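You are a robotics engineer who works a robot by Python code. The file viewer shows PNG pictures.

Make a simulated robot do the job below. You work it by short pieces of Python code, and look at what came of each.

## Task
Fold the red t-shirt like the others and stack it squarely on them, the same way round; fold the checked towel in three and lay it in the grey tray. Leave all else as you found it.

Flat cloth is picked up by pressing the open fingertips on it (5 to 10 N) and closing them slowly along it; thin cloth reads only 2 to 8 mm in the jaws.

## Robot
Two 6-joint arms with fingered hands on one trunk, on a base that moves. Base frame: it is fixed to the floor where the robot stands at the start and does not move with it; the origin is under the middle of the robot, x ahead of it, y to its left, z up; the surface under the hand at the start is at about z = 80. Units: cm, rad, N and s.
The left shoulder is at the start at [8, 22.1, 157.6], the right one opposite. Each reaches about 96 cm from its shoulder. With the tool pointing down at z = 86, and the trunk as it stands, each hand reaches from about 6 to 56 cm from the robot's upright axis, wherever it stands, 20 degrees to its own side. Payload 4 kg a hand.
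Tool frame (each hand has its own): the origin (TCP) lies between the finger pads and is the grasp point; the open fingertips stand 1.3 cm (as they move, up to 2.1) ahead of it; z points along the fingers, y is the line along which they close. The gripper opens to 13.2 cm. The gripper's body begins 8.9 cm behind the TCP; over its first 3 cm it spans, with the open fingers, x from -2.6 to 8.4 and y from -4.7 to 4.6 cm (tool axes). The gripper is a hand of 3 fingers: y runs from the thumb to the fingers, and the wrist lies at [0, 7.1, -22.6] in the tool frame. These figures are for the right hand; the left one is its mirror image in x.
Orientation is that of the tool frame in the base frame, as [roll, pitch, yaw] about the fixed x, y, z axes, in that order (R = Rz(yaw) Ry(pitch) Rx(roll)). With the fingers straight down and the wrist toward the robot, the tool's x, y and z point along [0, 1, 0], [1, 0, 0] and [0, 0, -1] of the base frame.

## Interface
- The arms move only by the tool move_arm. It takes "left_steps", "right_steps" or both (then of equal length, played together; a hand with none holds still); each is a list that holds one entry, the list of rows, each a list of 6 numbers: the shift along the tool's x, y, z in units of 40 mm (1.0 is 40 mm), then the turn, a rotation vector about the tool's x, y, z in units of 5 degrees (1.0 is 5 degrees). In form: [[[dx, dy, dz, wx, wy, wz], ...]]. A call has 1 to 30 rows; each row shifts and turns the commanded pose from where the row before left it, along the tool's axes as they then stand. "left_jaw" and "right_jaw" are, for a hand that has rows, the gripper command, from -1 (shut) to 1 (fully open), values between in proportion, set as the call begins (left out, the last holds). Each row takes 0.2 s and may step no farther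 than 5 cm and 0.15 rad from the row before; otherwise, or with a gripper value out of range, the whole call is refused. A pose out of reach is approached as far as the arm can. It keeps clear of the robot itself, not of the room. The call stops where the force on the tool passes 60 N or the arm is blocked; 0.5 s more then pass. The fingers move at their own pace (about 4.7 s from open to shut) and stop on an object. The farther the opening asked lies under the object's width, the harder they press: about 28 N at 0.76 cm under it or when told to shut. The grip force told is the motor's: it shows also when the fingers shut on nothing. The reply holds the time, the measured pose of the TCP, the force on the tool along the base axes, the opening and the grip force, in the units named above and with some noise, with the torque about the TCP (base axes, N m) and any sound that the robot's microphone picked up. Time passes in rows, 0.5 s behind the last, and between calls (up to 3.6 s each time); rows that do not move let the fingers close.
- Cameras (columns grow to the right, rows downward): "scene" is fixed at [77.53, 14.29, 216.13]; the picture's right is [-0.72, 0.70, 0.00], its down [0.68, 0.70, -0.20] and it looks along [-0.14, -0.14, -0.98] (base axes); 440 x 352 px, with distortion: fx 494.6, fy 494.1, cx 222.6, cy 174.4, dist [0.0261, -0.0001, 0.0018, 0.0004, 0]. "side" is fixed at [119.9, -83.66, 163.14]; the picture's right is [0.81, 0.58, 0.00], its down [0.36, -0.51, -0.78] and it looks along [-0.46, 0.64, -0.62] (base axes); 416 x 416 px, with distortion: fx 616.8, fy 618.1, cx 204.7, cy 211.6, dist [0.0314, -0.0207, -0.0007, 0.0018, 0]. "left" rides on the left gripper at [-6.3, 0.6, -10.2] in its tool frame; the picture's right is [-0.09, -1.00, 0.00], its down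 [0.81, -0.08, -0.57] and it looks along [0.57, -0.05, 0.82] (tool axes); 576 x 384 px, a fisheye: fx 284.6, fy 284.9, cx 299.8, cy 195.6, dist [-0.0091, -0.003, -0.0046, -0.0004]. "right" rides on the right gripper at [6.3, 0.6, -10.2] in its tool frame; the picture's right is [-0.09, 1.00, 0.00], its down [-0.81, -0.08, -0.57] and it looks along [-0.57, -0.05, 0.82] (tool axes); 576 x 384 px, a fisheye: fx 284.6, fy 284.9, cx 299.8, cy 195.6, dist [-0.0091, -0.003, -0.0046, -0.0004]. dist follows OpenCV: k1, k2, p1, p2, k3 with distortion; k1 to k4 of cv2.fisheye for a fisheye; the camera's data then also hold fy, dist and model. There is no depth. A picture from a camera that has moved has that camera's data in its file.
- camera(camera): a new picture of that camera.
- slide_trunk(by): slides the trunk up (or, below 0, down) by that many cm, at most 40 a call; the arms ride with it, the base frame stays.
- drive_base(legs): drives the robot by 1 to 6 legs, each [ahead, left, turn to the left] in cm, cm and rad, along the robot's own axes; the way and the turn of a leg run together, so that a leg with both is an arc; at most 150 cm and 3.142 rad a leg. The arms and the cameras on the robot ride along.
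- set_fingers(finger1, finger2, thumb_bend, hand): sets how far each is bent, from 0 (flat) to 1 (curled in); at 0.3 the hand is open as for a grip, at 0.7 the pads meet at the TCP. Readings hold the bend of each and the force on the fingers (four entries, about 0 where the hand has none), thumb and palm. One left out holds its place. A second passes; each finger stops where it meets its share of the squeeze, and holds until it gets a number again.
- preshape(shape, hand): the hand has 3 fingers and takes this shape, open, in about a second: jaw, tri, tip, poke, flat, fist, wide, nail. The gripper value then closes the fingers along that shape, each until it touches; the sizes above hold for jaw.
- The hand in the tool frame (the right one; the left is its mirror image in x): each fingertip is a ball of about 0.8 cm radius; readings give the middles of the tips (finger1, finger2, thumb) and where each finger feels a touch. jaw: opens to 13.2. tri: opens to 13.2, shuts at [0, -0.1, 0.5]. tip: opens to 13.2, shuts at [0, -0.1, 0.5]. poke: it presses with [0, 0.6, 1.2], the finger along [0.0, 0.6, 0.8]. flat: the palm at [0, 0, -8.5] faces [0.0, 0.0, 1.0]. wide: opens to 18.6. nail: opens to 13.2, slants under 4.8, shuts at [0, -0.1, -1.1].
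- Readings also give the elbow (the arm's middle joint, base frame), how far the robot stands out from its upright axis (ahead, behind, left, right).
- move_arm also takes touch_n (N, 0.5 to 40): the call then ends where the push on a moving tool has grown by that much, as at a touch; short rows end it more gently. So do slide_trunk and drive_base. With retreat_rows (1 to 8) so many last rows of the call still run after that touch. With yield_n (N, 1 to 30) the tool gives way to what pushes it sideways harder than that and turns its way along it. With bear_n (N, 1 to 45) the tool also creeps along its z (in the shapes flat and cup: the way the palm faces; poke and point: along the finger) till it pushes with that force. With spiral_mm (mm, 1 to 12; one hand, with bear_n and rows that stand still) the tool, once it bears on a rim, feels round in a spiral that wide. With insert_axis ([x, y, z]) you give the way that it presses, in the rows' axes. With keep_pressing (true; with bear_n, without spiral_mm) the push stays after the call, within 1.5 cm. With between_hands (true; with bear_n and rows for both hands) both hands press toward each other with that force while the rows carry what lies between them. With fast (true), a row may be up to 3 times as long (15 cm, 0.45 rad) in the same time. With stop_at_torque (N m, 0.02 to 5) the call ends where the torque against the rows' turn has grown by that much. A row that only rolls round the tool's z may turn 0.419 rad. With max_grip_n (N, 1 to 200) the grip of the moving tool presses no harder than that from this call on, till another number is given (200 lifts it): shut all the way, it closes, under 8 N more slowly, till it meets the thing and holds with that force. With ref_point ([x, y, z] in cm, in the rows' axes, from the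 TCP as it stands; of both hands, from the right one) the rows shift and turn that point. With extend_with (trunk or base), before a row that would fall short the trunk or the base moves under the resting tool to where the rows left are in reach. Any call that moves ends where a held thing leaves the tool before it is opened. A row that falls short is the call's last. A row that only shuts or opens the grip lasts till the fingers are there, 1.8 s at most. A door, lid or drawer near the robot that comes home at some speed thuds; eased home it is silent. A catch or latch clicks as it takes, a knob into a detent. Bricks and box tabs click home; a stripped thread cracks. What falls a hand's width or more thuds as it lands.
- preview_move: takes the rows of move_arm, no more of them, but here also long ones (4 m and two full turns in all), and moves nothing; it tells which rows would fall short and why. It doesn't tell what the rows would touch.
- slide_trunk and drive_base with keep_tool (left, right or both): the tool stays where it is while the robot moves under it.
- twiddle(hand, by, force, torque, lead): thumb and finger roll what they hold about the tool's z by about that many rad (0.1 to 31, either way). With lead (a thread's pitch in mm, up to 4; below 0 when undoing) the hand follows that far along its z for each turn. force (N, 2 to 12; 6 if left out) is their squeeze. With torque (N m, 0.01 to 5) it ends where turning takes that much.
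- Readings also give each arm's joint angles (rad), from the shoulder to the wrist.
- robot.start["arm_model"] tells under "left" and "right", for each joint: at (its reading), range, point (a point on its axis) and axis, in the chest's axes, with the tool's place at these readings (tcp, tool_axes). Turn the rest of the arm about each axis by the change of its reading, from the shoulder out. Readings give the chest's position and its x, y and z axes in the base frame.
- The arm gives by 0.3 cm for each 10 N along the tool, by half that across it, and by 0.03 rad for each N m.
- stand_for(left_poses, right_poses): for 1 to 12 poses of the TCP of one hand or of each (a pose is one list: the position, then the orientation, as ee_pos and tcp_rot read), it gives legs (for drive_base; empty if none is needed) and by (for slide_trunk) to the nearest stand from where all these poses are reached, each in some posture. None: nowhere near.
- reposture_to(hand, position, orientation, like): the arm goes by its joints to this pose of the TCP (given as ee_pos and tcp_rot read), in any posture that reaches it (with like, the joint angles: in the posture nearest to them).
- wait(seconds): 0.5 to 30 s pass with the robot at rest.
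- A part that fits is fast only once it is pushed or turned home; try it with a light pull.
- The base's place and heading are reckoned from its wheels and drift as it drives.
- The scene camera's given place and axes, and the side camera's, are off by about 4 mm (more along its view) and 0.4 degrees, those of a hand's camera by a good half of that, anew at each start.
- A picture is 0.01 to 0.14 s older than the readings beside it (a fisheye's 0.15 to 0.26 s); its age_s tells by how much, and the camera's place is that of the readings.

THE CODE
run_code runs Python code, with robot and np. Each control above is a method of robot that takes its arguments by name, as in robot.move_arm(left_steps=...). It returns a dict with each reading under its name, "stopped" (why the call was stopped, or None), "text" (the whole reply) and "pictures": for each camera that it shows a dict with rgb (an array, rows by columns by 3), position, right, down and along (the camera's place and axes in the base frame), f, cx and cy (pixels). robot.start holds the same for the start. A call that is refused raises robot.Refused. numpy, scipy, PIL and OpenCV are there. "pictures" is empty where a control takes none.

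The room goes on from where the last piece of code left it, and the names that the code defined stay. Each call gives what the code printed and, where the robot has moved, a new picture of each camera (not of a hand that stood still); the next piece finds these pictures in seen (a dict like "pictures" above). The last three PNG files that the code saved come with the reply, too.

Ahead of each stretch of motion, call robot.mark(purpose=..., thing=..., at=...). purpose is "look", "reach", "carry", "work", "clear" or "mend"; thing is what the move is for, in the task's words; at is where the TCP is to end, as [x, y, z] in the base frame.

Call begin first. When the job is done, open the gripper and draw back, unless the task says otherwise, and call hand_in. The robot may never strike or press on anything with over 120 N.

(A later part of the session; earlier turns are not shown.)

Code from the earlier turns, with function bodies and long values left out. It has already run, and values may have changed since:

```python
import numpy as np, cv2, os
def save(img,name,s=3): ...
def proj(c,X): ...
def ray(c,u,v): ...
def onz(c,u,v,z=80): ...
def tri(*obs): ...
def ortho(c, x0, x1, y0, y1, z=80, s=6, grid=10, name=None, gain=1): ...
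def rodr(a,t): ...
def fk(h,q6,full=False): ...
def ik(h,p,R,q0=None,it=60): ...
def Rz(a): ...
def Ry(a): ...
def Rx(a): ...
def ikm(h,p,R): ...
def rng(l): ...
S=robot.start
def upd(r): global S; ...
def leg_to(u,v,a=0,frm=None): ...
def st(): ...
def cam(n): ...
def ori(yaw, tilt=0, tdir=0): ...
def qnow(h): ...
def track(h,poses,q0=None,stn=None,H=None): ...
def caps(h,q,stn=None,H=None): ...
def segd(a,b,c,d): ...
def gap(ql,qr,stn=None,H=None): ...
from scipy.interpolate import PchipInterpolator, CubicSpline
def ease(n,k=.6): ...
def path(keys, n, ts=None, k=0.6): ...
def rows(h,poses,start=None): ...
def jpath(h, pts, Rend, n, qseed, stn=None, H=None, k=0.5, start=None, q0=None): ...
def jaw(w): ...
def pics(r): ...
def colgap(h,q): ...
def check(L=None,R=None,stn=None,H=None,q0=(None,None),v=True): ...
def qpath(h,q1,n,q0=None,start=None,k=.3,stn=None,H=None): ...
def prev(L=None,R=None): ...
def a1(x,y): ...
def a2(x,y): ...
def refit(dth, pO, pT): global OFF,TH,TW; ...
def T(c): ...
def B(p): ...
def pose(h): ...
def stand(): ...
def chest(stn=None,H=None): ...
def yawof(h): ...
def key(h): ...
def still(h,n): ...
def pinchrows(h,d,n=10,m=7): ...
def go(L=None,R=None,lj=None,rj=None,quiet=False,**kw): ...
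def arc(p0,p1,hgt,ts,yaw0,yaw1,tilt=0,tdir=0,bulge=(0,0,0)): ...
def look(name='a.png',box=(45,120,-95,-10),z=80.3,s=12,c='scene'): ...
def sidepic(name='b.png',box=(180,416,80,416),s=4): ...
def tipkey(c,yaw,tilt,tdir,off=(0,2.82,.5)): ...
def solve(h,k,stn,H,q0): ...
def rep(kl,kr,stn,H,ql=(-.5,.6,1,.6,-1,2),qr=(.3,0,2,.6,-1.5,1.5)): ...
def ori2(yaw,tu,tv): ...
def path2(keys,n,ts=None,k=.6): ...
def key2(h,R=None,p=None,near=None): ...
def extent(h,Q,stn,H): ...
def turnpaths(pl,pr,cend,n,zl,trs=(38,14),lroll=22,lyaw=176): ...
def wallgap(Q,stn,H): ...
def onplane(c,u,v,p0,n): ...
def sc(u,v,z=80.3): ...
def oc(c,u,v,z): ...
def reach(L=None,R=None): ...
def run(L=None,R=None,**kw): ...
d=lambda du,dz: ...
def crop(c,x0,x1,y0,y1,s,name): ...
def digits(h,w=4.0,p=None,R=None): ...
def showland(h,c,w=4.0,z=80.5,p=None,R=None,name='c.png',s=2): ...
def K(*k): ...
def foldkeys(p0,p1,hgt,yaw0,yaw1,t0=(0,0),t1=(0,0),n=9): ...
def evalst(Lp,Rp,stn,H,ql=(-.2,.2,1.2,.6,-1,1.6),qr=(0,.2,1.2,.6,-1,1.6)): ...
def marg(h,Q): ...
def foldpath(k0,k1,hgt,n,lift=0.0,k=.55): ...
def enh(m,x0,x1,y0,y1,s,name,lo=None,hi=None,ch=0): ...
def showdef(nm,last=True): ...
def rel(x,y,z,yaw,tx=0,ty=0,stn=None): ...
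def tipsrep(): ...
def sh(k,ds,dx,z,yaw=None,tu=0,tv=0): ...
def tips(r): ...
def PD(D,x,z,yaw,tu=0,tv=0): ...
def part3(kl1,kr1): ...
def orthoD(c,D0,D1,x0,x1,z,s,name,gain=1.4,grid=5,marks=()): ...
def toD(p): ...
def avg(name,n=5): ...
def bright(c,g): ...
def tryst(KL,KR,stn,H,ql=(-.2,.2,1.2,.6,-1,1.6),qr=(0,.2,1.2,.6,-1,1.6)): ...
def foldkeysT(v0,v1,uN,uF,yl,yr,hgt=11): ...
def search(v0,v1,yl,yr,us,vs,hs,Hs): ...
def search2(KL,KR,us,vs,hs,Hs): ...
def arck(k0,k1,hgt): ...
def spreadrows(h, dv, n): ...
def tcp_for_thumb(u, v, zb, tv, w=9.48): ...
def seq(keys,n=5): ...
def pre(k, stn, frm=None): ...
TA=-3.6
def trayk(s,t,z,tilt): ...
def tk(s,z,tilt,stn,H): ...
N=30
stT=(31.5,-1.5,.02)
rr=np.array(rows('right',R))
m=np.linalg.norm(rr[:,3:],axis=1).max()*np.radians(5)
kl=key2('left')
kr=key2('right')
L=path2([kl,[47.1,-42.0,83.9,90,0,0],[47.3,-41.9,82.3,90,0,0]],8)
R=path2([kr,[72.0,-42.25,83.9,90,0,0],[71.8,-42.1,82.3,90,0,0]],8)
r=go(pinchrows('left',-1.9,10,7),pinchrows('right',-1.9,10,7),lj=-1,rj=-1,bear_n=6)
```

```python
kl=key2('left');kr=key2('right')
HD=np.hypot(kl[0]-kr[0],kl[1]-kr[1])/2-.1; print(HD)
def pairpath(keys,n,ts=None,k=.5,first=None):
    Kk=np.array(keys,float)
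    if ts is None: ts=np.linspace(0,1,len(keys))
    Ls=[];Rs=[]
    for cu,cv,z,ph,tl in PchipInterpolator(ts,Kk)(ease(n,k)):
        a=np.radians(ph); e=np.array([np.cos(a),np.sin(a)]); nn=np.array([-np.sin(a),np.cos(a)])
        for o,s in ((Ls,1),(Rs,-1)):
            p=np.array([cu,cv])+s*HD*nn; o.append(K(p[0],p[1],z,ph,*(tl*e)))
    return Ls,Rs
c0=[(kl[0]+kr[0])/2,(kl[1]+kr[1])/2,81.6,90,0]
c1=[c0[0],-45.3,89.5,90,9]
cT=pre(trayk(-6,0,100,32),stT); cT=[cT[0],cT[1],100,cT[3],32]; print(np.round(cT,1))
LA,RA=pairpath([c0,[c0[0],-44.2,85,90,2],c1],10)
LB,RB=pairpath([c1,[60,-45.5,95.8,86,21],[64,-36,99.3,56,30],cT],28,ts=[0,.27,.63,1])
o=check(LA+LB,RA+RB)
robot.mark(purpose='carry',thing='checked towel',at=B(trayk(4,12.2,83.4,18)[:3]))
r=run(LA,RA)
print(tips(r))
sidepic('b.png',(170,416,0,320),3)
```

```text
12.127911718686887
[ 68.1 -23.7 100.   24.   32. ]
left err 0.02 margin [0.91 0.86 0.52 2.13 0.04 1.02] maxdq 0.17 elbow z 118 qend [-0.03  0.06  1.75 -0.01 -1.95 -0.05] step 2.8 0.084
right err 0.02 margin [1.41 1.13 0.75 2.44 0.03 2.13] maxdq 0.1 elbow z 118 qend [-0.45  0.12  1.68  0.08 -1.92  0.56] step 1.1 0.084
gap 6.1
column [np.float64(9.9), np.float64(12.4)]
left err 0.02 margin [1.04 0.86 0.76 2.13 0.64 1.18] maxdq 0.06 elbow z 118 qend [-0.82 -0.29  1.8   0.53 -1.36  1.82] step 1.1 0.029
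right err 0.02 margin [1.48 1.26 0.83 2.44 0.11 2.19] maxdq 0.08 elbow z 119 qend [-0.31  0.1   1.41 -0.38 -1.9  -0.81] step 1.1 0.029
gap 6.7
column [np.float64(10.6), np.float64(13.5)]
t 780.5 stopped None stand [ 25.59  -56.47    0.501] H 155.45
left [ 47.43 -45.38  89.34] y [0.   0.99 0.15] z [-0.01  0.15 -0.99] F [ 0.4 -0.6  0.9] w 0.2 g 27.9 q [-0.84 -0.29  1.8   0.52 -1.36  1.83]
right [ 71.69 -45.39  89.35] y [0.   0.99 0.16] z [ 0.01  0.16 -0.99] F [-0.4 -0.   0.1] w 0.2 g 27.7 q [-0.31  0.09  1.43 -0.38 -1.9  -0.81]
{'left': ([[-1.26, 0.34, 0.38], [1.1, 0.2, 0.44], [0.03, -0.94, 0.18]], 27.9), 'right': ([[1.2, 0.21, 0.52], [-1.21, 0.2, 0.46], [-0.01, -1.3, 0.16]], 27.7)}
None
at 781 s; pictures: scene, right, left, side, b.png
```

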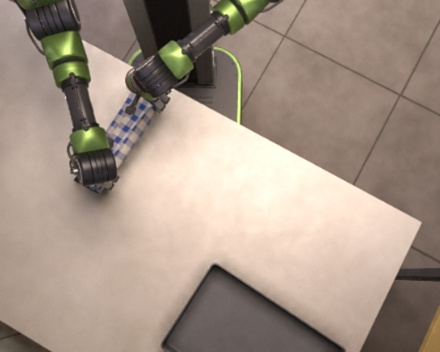

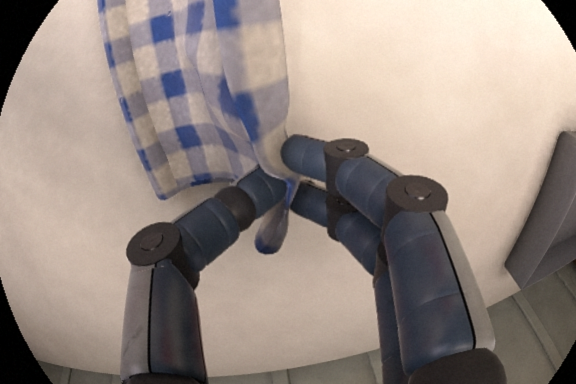

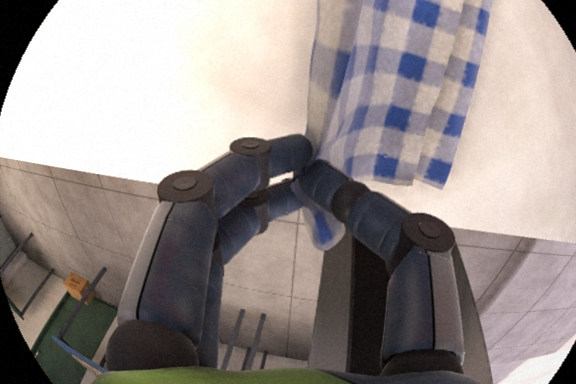

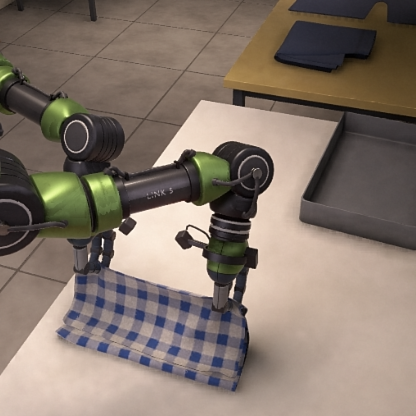

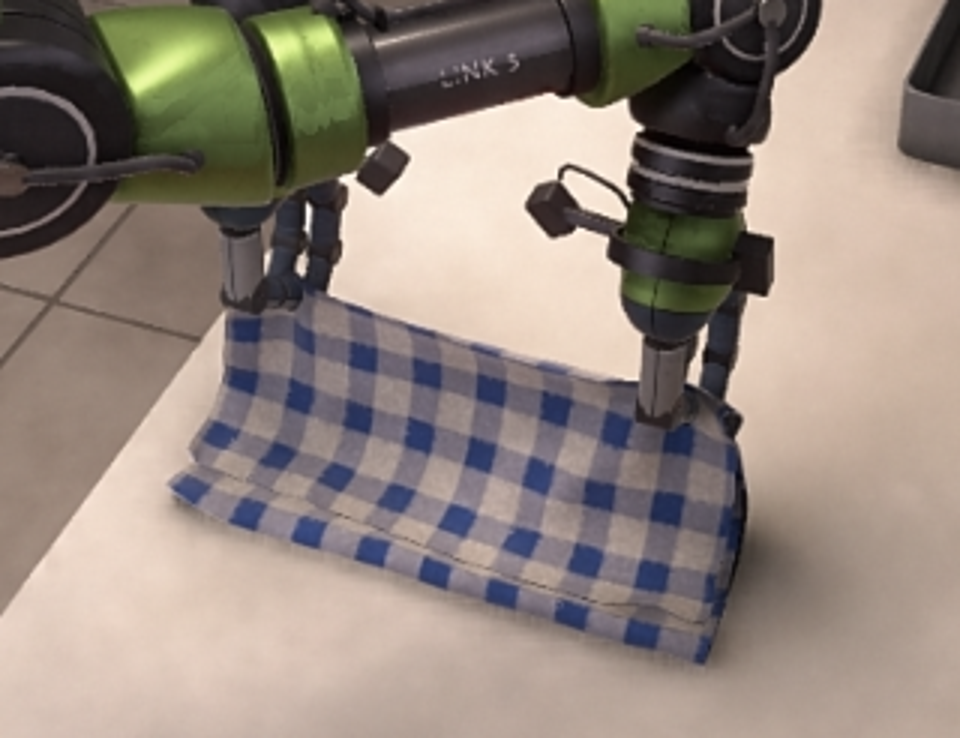

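```python
c2=[60.2,-45.3,96.5,84,23]
LB,RB=pairpath([c1,[59.7,-45.6,93,89,15],c2],9,k=.5)
r=run(LB,RB)
print(tips(r))
sidepic('b.png',(170,416,0,320),3)
```

```text
left err 0.02 margin [0.9  0.87 0.59 2.35 0.38 1.03] maxdq 0.04 elbow z 118 qend [-0.96 -0.24  1.98  0.28 -1.63  1.96] step 1.0 0.042
right err 0.02 margin [1.56 1.12 0.8  2.48 0.06 2.13] maxdq 0.05 elbow z 118 qend [-0.17 -0.03  1.77 -0.23 -1.95 -0.85] step 1.0 0.042
gap 6.1
column [np.float64(11.4), np.float64(12.4)]
t 783.2 stopped None stand [ 25.59  -56.47    0.501] H 155.45
left [ 48.13 -44.07  96.49] y [0.1  0.91 0.39] z [ 0.04  0.39 -0.92] F [ 1.  -0.1  1.9] w 0.18 g 27.9 q [-0.98 -0.24  1.98  0.27 -1.62  1.97]
right [ 72.34 -46.59  96.45] y [0.1  0.92 0.39] z [ 0.04  0.39 -0.92] F [-1.3  0.1  0.6] w 0.18 g 27.4 q [-0.18 -0.04  1.78 -0.23 -1.95 -0.85]
{'left': ([[-1.26, 0.23, 0.33], [1.1, 0.2, 0.44], [0.03, -0.94, 0.18]], 27.9), 'right': ([[1.2, 0.21, 0.52], [-1.21, 0.2, 0.46], [0.02, -1.24, 0.18]], 27.4)}
None
at 784 s; pictures: scene, right, left, side, b.png
```

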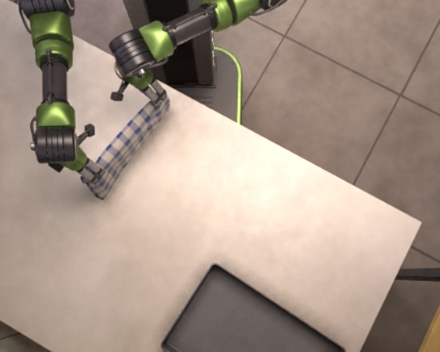

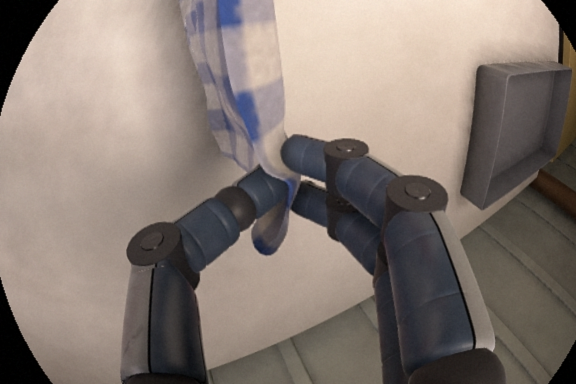

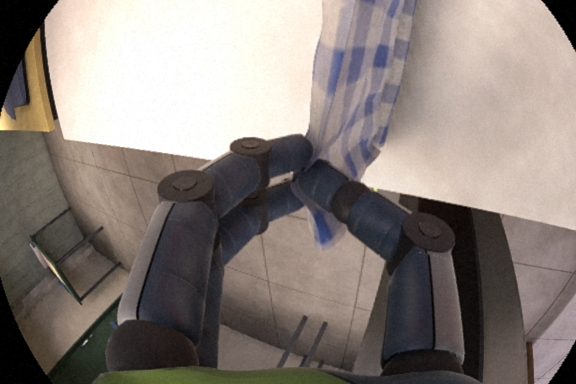

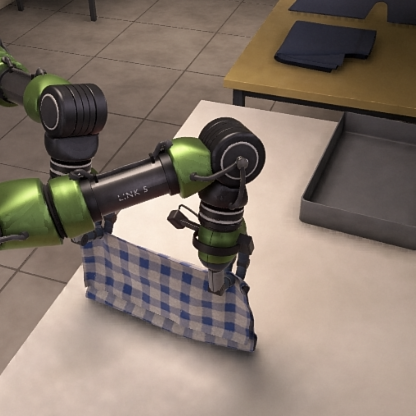

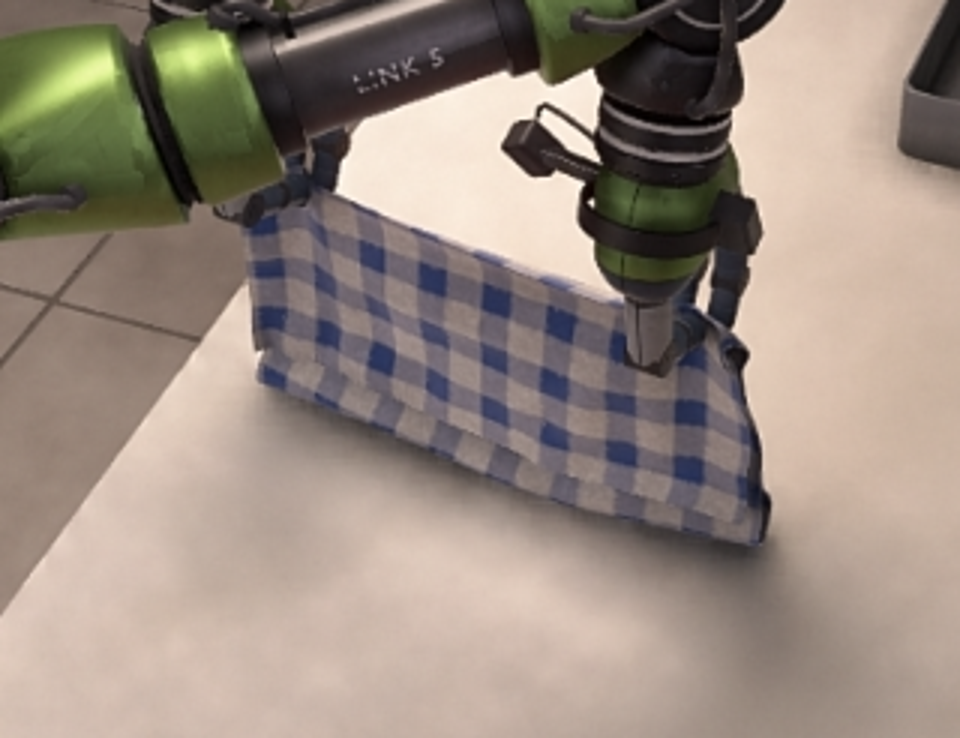

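```python
cd=cam('side')
pl,pr=pose('left')[0],pose('right')[0]; d=pr-pl; nrm=np.array([-d[1],d[0],0]); nrm/=np.linalg.norm(nrm)
for px in [(254,351),(87,296),(170,328)]:
    rr_=np.ravel(ray(cd,*px)); p0=np.array(cd['position']); t=((pl-p0)@nrm)/(rr_@nrm); print(np.round(p0+t*rr_,1))
LB,RB=pairpath([c2,[63.8,-36.5,99.3,56,30],cT],22,k=.7)
r=run(LB,RB)
print(tips(r))
sidepic('b.png',(100,416,0,416),2.4)
```

```text
[ 77.1 -47.1  78.8]
[ 43.1 -43.5  77. ]
[ 60.9 -45.4  76.6]
left err 0.02 margin [0.91 0.89 0.52 2.58 0.04 1.07] maxdq 0.14 elbow z 118 qend [-0.03  0.06  1.75 -0.01 -1.95 -0.06] step 2.3 0.067
right err 0.02 margin [1.41 1.12 0.73 2.64 0.03 2.17] maxdq 0.1 elbow z 118 qend [-0.46  0.12  1.68  0.08 -1.92  0.56] step 0.9 0.067
gap 6.5
column [np.float64(9.9), np.float64(12.4)]
t 788.8 stopped None stand [ 25.59  -56.47    0.501] H 155.45
left [ 63.08 -12.55  99.94] y [0.78 0.35 0.53] z [ 0.48  0.22 -0.85] F [ 0.4 -1.2  1.8] w 0.16 g 28.3 q [-0.03  0.05  1.77 -0.01 -1.96 -0.05]
right [ 72.91 -34.72 100.04] y [0.78 0.35 0.53] z [ 0.48  0.22 -0.85] F [ 0.1  0.9 -0.1] w 0.16 g 28.2 q [-0.46  0.11  1.7   0.08 -1.93  0.57]
{'left': ([[-1.26, 0.23, 0.33], [1.1, 0.2, 0.44], [0.03, -0.94, 0.18]], 28.3), 'right': ([[1.21, 0.1, 0.38], [-1.16, 0.0, 0.47], [0.02, -1.24, 0.18]], 28.2)}
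None
at 789 s; pictures: scene, right, left, side, b.png
```

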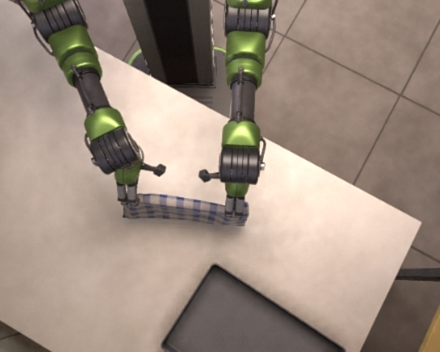

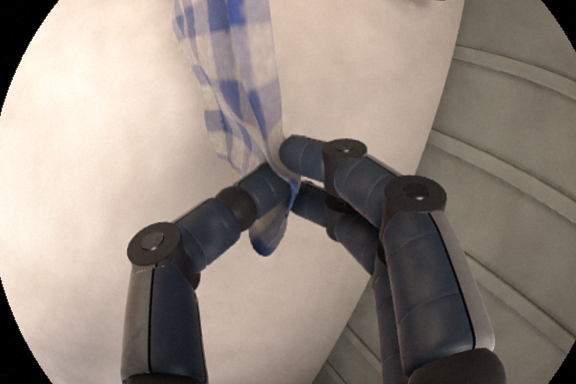

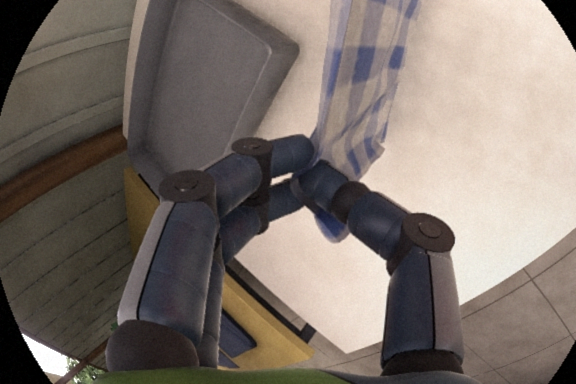

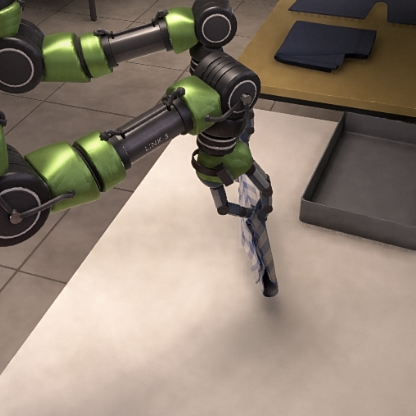

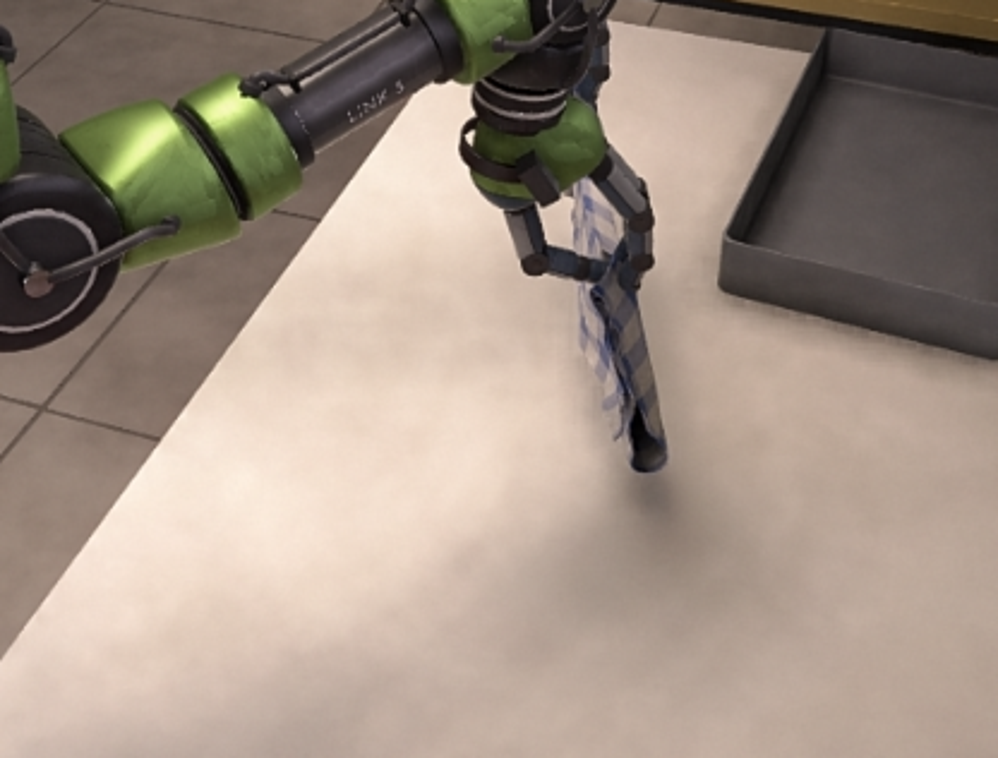

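```python
cd=cam('side'); cs=cam('scene')
pl,pr=pose('left')[0],pose('right')[0]; e=(pr-pl)/np.linalg.norm(pr-pl)
end=pr+3.7*e
for px in [(270,296),(270,288)]:
    rr_=np.ravel(ray(cd,*px)); p0=np.array(cd['position']); t=((end-p0)@e)/(rr_@e); print(np.round(p0+t*rr_,1))
print(np.round(end,1))
crop(cs,100,280,170,260,5,'a.png')
print(leg_to(*stT), S['trunk travel left (down, up)'])
# path of the arc: base centre and the packet's ends
u0,v0,a0=stand(); lg=leg_to(*stT)
for f in np.linspace(0,1,6):
    a=a0+lg[2]*f; k=np.sinc(lg[2]*f/2/np.pi); d=rodr([0,0,1],a0+lg[2]*f/2)@np.array([lg[0],lg[1],0])*f*k
    print(np.round([u0+d[0],v0+d[1],a],2))
```

```text
[ 77.1 -37.   82.3]
[ 77.  -37.   84.3]
[ 74.4 -38.1 100.1]
[20.073267243247304, 52.091005584040786, -0.48143365952999406] [-80.7, 3.3]
[ 25.59 -56.47   0.5 ]
[ 24.64 -45.35   0.41]
[ 24.76 -34.19   0.31]
[ 25.95 -23.09   0.21]
[ 28.21 -12.16   0.12]
[31.5  -1.5   0.02]
at 789 s; pictures: a.png
```

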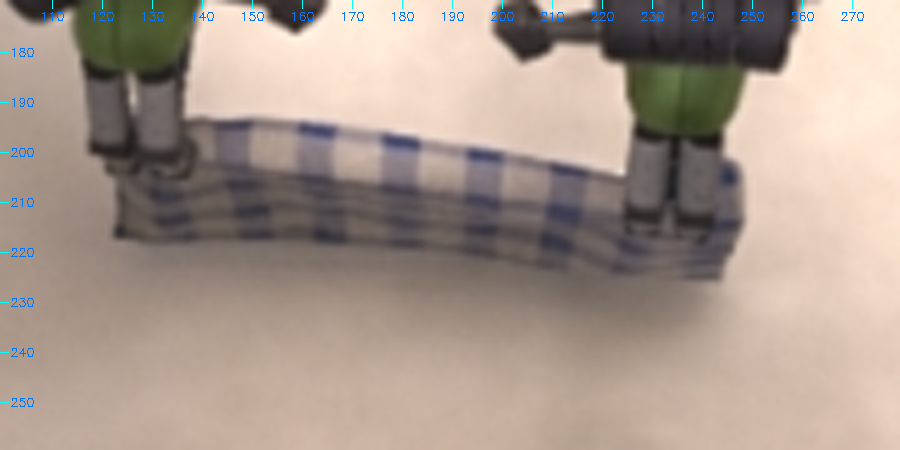

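```python
print(tri((cs,123,217),(cd,272,294)), tri((cs,124,215),(cd,270,296)))
crop(cd,225,300,180,310,7,'a.png')
```

```text
(array([ 77.98, -38.58,  84.61]), array([0.27, 0.27])) (array([ 77.54, -38.72,  84.12]), array([0.12, 0.12]))
at 789 s; pictures: a.png
```

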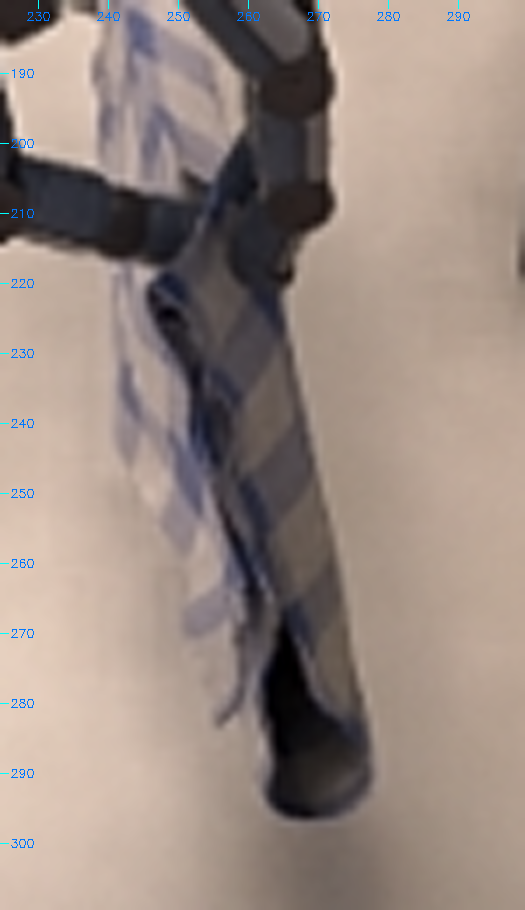

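```python
def tpair(s,z,tl,t=0):
    k=trayk(s,t,z,tl); return [k[0],k[1],z,TA,tl]
Ll,Rl=pairpath([tpair(-12,96.6,41),tpair(-4,94.6,38),tpair(2,90,31),tpair(6,83.6,22)],24)
for H in (148,147,149):
    eL,eR,g,cg,QL,QR=evalst(Ll,Rl,stT,H,qnow('left'),qnow('right')); print(H,round(eL,2),round(eR,2),round(g,1),round(cg,1),np.round([QL[:,4].min(),QR[:,4].min(),QL[:,2].min(),QR[:,2].min()],2))
k=pre(trayk(-12,0,104.3,41),stT); cU=[k[0],k[1],104.3,k[3],41]; print(np.round(cU,1))
LB,RB=pairpath([cT,cU],8,k=.7)
check(LB,RB)
```

```text
148 0.02 0.02 7.3 9.7 [-1.9  -1.9   0.77  0.71]
147 0.02 0.02 7.3 9.8 [-1.93 -1.93  0.82  0.77]
149 0.02 0.02 7.3 9.5 [-1.87 -1.87  0.7   0.64]
[ 62.6 -26.1 104.3  24.   41. ]
left err 0.02 margin [1.84 0.98 0.48 2.85 0.05 2.93] maxdq 0.06 elbow z 118 qend [-0.02 -0.17  2.09  0.   -1.9  -0.07] step 1.3 0.027
right err 0.02 margin [1.27 1.08 0.58 2.79 0.08 2.32] maxdq 0.05 elbow z 118 qend [-0.6  -0.07  1.99 -0.01 -1.91  0.68] step 1.3 0.027
gap 7.3
column [np.float64(9.5), np.float64(11.8)]
at 789 s; pictures: none, as the robot has not moved
```

```python
r=run(LB,RB)
print(tips(r))
r=upd(robot.drive_base(legs=[leg_to(*stT)])); st()
print(r['text'][:300])
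print(tips(r))
look('a.png',(60,110,-25,35),80.3,14,c='scene')
sidepic('b.png',(0,300,116,416),3)
```

```text
left err 0.02 margin [1.84 0.98 0.48 2.85 0.05 2.93] maxdq 0.06 elbow z 118 qend [-0.02 -0.17  2.09  0.   -1.9  -0.07] step 1.3 0.027
right err 0.02 margin [1.27 1.08 0.58 2.79 0.08 2.32] maxdq 0.05 elbow z 118 qend [-0.6  -0.07  1.99 -0.01 -1.91  0.68] step 1.3 0.027
gap 7.3
column [np.float64(9.5), np.float64(11.8)]
t 791.0 stopped None stand [ 25.59  -56.47    0.501] H 155.45
left [ 57.62 -15.09 104.39] y [0.69 0.3  0.66] z [ 0.6   0.27 -0.75] F [ 1.4 -0.2  2.1] w 0.16 g 28.2 q [-0.02 -0.19  2.11  0.   -1.9  -0.07]
right [ 67.53 -37.18 104.29] y [0.69 0.3  0.66] z [ 0.6   0.27 -0.75] F [0.2 1.6 0.2] w 0.16 g 28.2 q [-0.6  -0.08  2.   -0.01 -1.9   0.69]
{'left': ([[-1.26, 0.23, 0.33], [1.1, 0.2, 0.44], [0.03, -0.94, 0.18]], 28.2), 'right': ([[1.21, 0.1, 0.38], [-1.16, 0.0, 0.47], [0.02, -1.24, 0.18]], 28.2)}
None
t 798.6 stopped stopped in leg 1: the robot was blocked (the scanner: something stands in the base's way); the commanded pose is now the measured one stand [31.897 -0.798  0.021] H 155.45
left [ 78.97  20.77 104.36] y [ 0.75 -0.04  0.66] z [ 0.66 -0.04 -0.75] F [ 0.8 -1.   2.3] w 0.16 g 27.8 q [-0.02 -0.19  2.11  0.   -1.9  -0.07]
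right [ 77.6   -3.42 104.27] y [ 0.75 -0.05  0.66] z [ 0.66 -0.04 -0.75] F [0.4 0.6 0.2] w 0.14 g 27.5 q [-0.6  -0.08  2.   -0.01 -1.9   0.69]
time_s: 798.6
left_ee_pos: [63.9, 45.84, 104.36]
left_tcp_rot: [2.423, 0.003, 1.877]
left_wrist_force: [1.1, -0.6, 2.3]
left_moment: [-0.11, 0.4, 0.02]
left_width: 0.16
left_finger_force: 27.8
left_shape: jaw
left_bend: [0.73, 0.72, 0.68]
left_finger forces: [0.0, 0.0, 0.0, 0.0, 0.0, 0.0]
left_finge
{'left': ([[-1.26, 0.23, 0.33], [1.1, 0.2, 0.44], [0.03, -0.94, 0.18]], 27.8), 'right': ([[1.21, 0.1, 0.38], [-1.16, 0.0, 0.47], [0.02, -1.24, 0.18]], 27.5)}
None
at 799 s; pictures: scene, right, left, side, a.png, b.png
```

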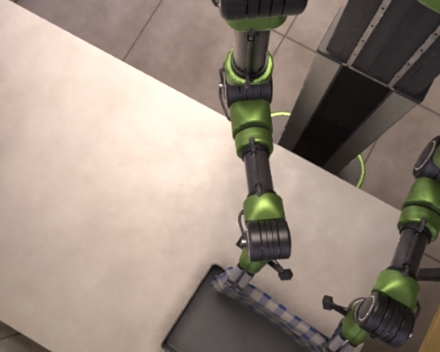

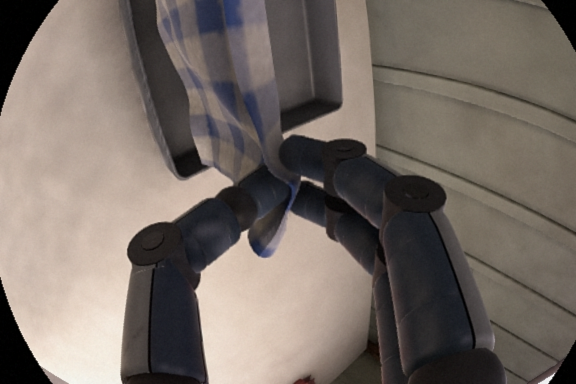

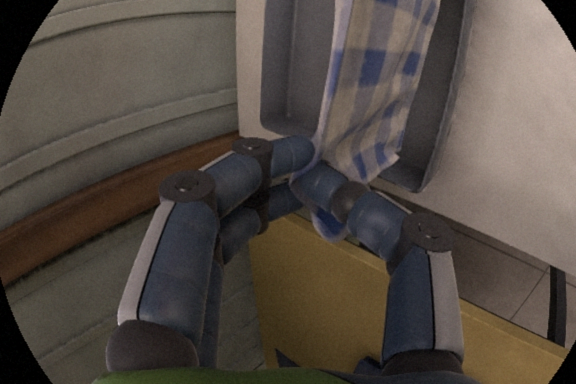

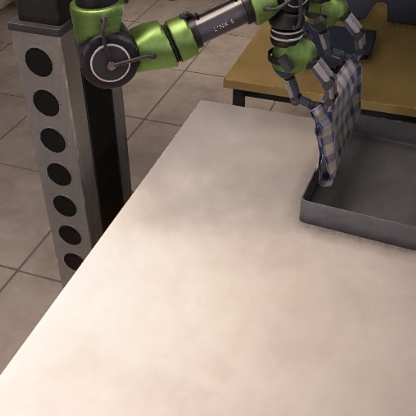

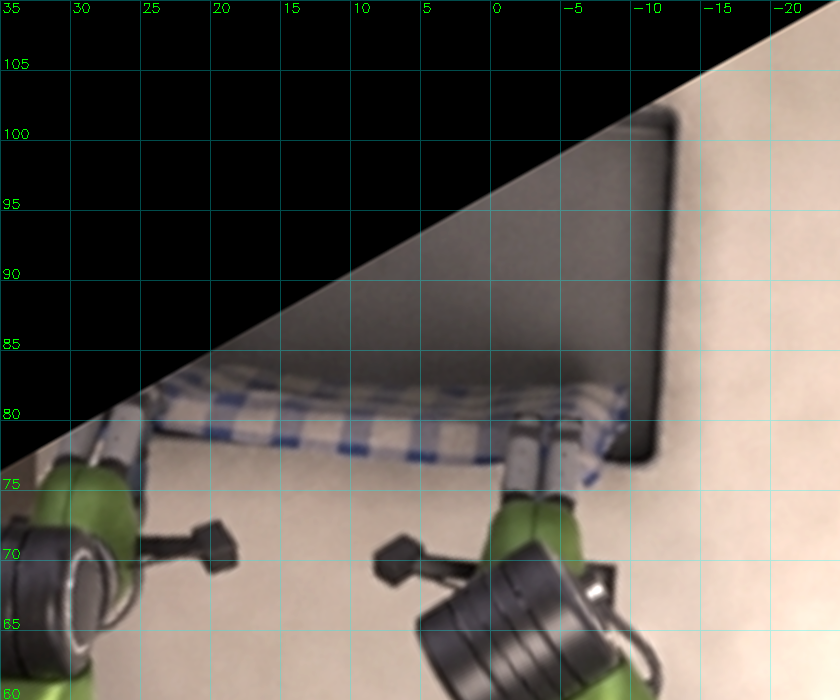

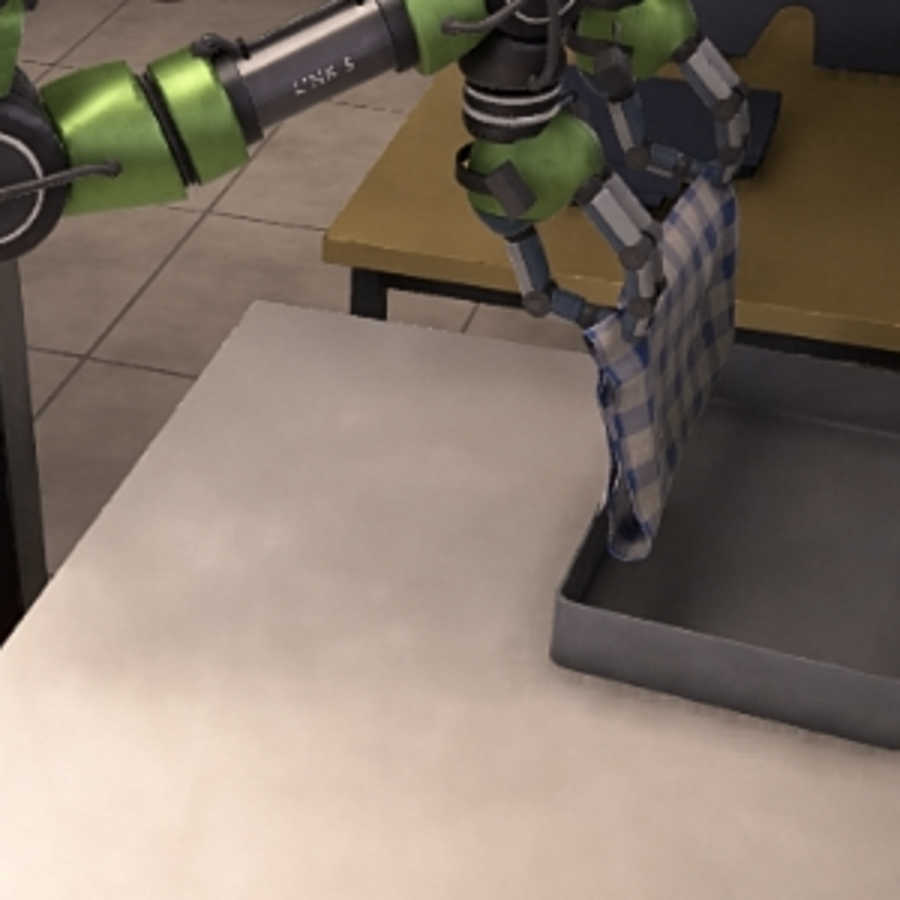

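```python
cl=cam('left');cr=cam('right');cs=avg('scene',3);cd=avg('side',3)
ortho(cl,72,108,2,36,z=85.7,s=22,grid=2,name='a.png',gain=1.8)
ortho(cr,72,108,-18,16,z=85.7,s=22,grid=2,name='b.png',gain=1.5)
crop(cd,290,380,50,210,5,'c.png')
print(tri((cs,213,283),(cd,326,185)))
```

```text
(array([81.24, -9.14, 88.73]), array([0.08, 0.08]))
at 799 s; pictures: a.png, b.png, c.png
```

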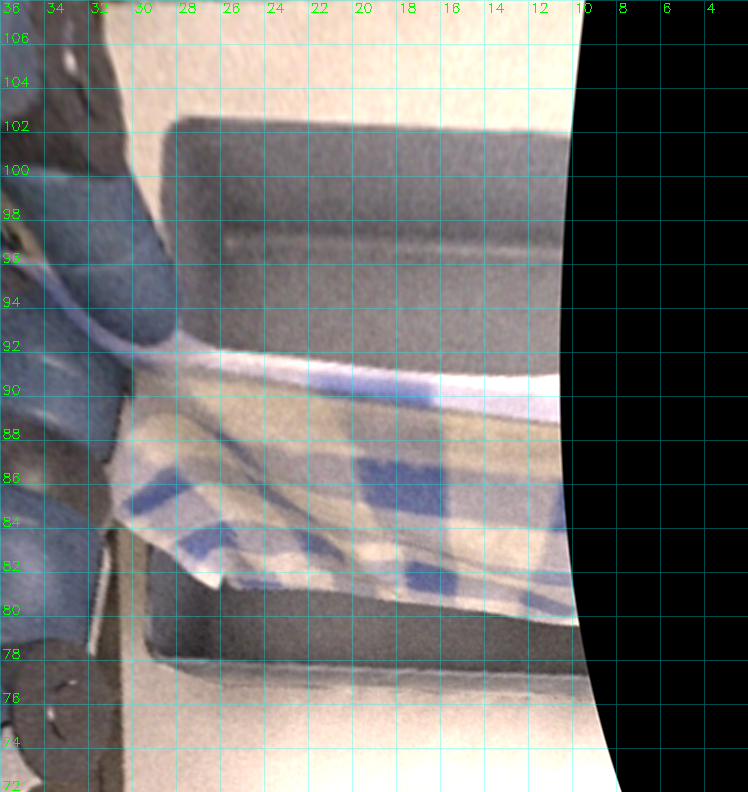

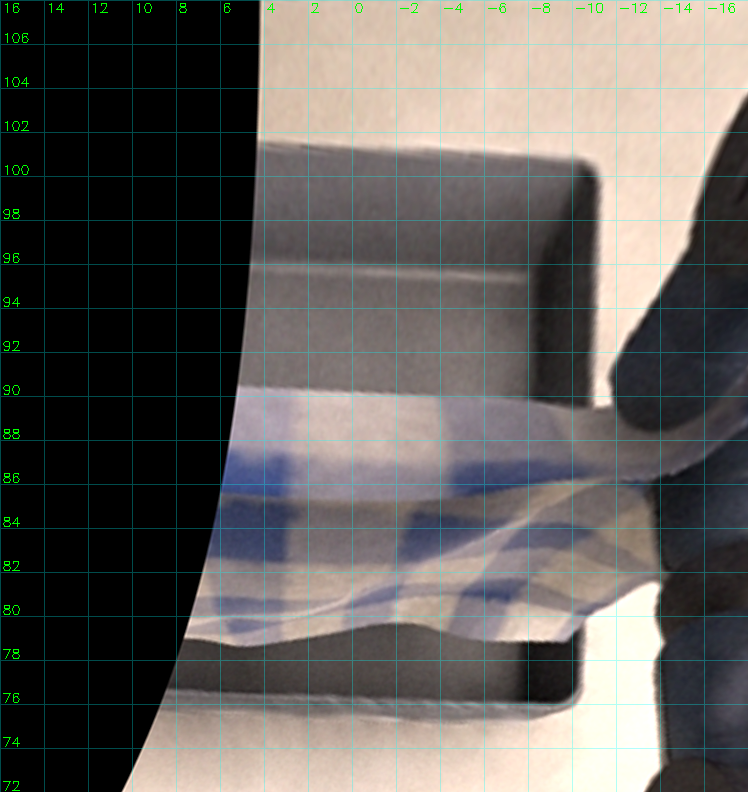

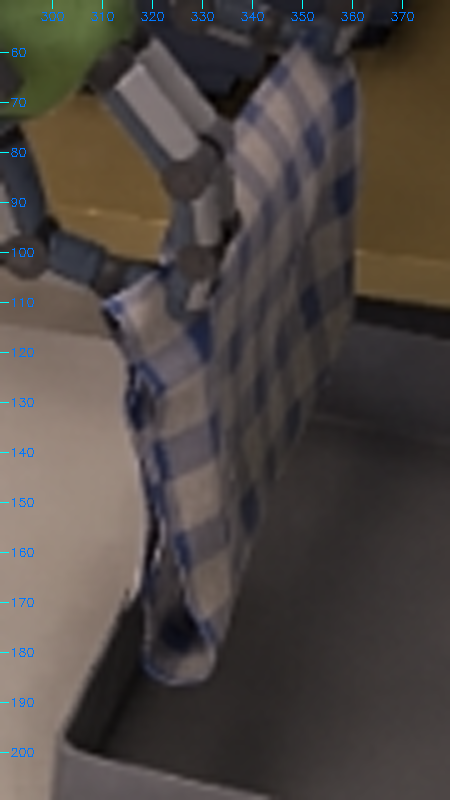

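```python
TC=np.array([89.35,9.1]); TA=-2.8
kl=key2('left');kr=key2('right')
cN=[(kl[0]+kr[0])/2,(kl[1]+kr[1])/2,104.3-7.5,(kl[3]+kr[3])/2,41]; print(np.round(cN,2))
for tl in (16,12,8):
    Ll,Rl=pairpath([cN,tpair(-8.3,95.3,39,-.3),tpair(-3.2,93.3,34,.3),tpair(2.0,89,24,.3),tpair(4.8,83.6,tl,.3)],26)
    for H in (147.95,146.5):
        eL,eR,g,cg,QL,QR=evalst(Ll,Rl,stand(),H,qnow('left'),qnow('right')); print(tl,H,round(eL,2),round(eR,2),round(g,1),round(cg,1),np.round([QL[:,4].min(),QR[:,4].min(),QL[:,2].min(),QR[:,2].min()],2))
print(S['left_elbow'],S['right_elbow'])
```

```text
[78.28  8.68 96.8  -3.57 41.  ]
16 147.95 0.02 0.02 7.3 9.0 [-1.94 -1.91  0.79  0.68]
16 146.5 0.02 0.02 7.3 9.3 [-1.99 -1.95  0.87  0.77]
12 147.95 0.02 0.02 7.3 9.0 [-1.94 -1.91  0.64  0.48]
12 146.5 0.02 0.02 7.3 9.3 [-1.98 -1.95  0.74  0.62]
8 147.95 0.02 0.5 7.3 9.0 [-1.94 -1.91  0.35  0.24]
8 146.5 0.02 0.02 7.3 9.3 [-1.98 -1.95  0.54  0.32]
[23.5, 30.6, 117.9] [43.9, -8.2, 117.8]
at 799 s; pictures: none, as the robot has not moved
```

```python
robot.mark(purpose='carry',thing='checked towel',at=B(trayk(4.8,12.4,83.6,12)[:3]))
r=upd(robot.slide_trunk(by=-7.9)); st()
print(tips(r))
sidepic('b.png',(0,300,116,416),3)
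look('a.png',(60,110,-25,35),80.3,14,c='scene')
save(cam('left')['rgb'],'c.png',1.5)
```

```text
t 800.1 stopped None stand [31.901 -0.789  0.021] H 147.49
left [79.01 20.75 96.51] y [ 0.75 -0.04  0.66] z [ 0.66 -0.04 -0.75] F [ 0.4 -0.6  2.4] w 0.16 g 27.8 q [-0.02 -0.18  2.11  0.   -1.9  -0.07]
right [77.68 -3.41 96.44] y [ 0.75 -0.05  0.66] z [ 0.66 -0.04 -0.75] F [0.4 1.1 0.7] w 0.14 g 28.0 q [-0.6  -0.08  2.   -0.01 -1.91  0.68]
{'left': ([[-1.26, 0.23, 0.33], [1.1, 0.2, 0.44], [0.03, -0.94, 0.18]], 27.8), 'right': ([[1.21, 0.1, 0.38], [-1.16, 0.0, 0.47], [0.02, -1.24, 0.18]], 28.0)}
None
at 800 s; pictures: scene, right, left, side, b.png, a.png, c.png
```

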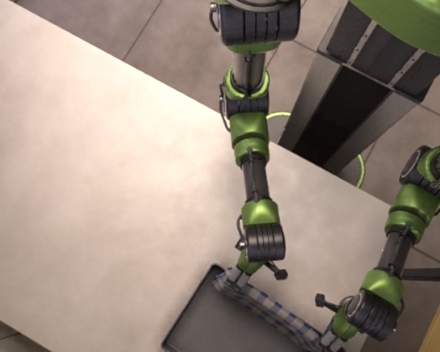

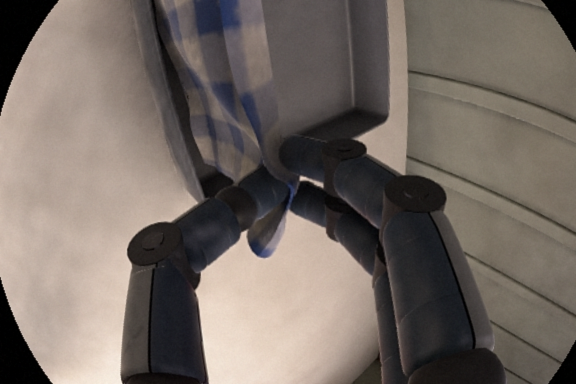

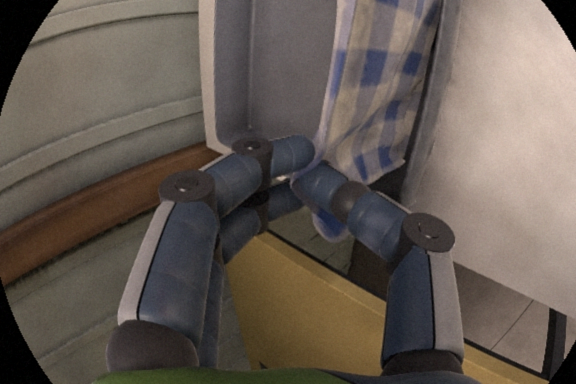

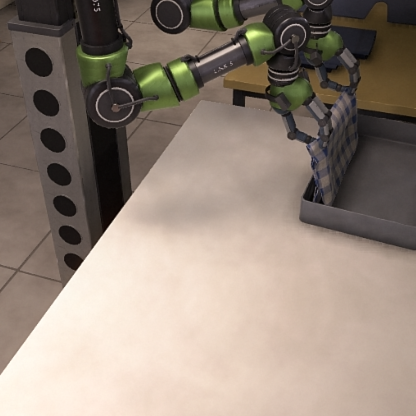

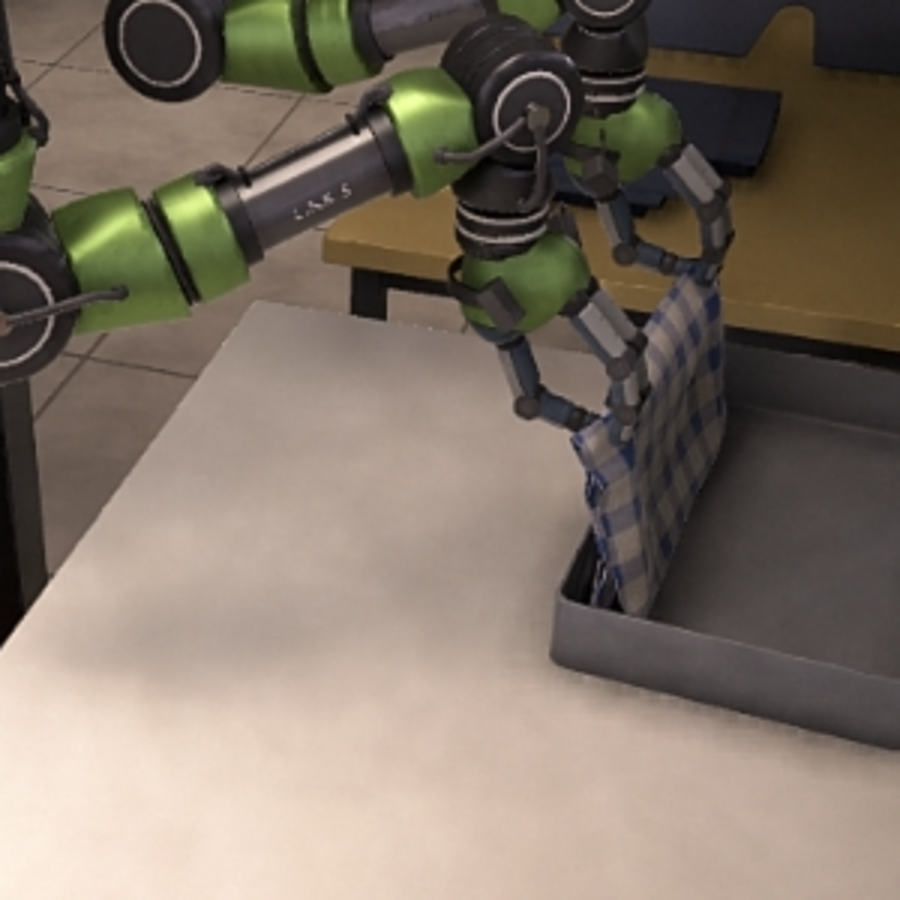

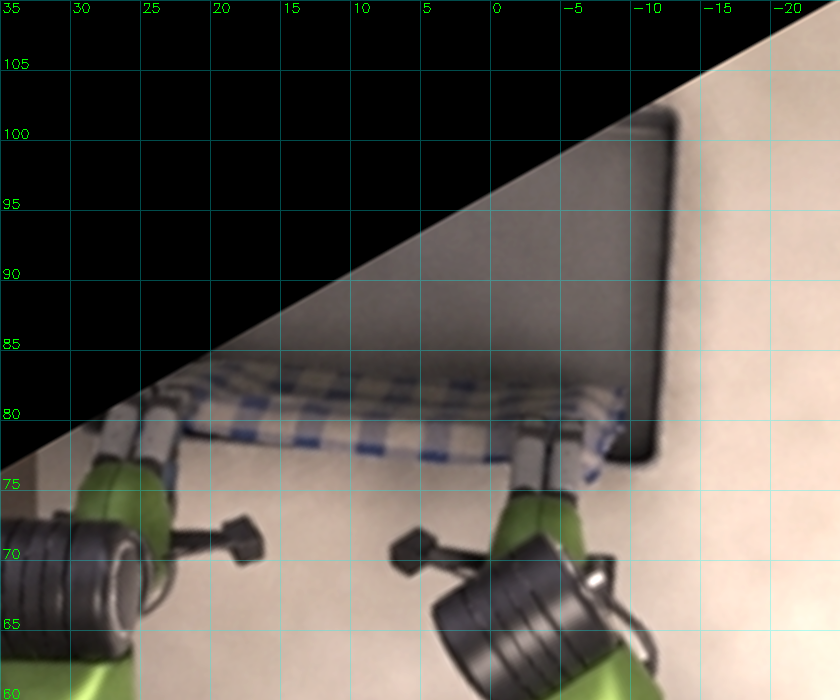

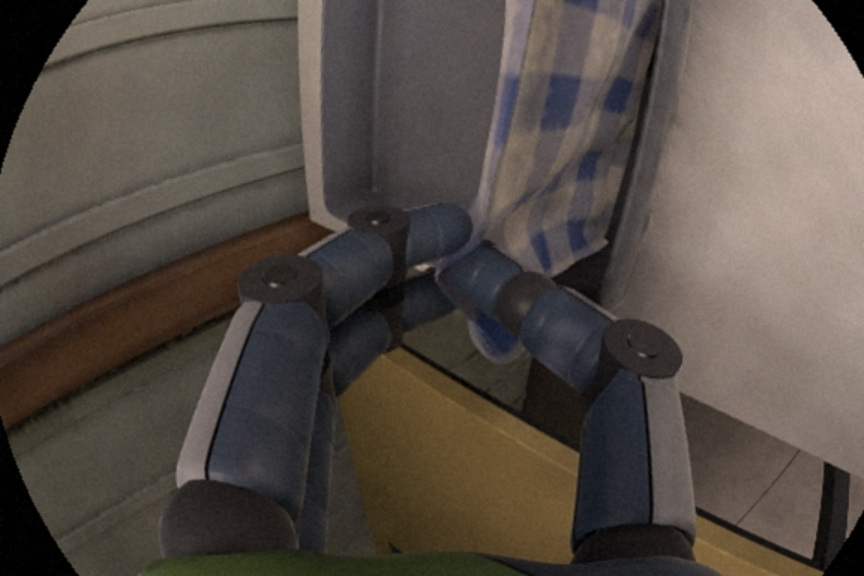

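```python
kl=key2('left');kr=key2('right')
cN=[(kl[0]+kr[0])/2,(kl[1]+kr[1])/2,96.5,(kl[3]+kr[3])/2,41]
cM=tpair(2.0,88.8,23,.3)
Ll,Rl=pairpath([cN,tpair(-7.6,95.6,39,-.2),tpair(-2.8,93.4,33,.3),cM],18,ts=[0,.25,.6,1])
r=run(Ll,Rl)
print(tips(r))
sidepic('b.png',(0,300,116,416),3)
look('a.png',(60,110,-25,35),80.3,14,c='scene')
```

```text
left err 0.02 margin [1.85 0.99 0.49 2.84 0.04 2.93] maxdq 0.06 elbow z 110 qend [-0.02  0.35  1.29 -0.02 -1.94 -0.06] step 1.1 0.026
right err 0.02 margin [1.28 1.1  0.59 2.73 0.08 2.33] maxdq 0.06 elbow z 110 qend [-0.37  0.41  1.2   0.13 -1.88  0.47] step 1.1 0.026
gap 7.3
column [np.float64(10.0), np.float64(11.9)]
>> ['stops so far: 1']
t 804.5 stopped None stand [31.901 -0.789  0.021] H 147.52
left [91.92 21.43 88.69] y [ 0.92 -0.04  0.39] z [ 0.39 -0.02 -0.92] F [ 0.3 -1.8  1.9] w 0.14 g 27.8 q [-0.02  0.33  1.32 -0.02 -1.95 -0.06]
right [90.71 -2.85 88.7 ] y [ 0.92 -0.04  0.39] z [ 0.39 -0.02 -0.92] F [0.7 1.1 1. ] w 0.13 g 27.8 q [-0.38  0.39  1.24  0.13 -1.89  0.48]
{'left': ([[-1.26, 0.23, 0.33], [1.1, 0.2, 0.44], [0.03, -0.94, 0.18]], 27.8), 'right': ([[1.21, 0.1, 0.38], [-1.16, 0.0, 0.47], [0.02, -1.24, 0.18]], 27.8)}
None
at 805 s; pictures: scene, right, left, side, b.png, a.png
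```

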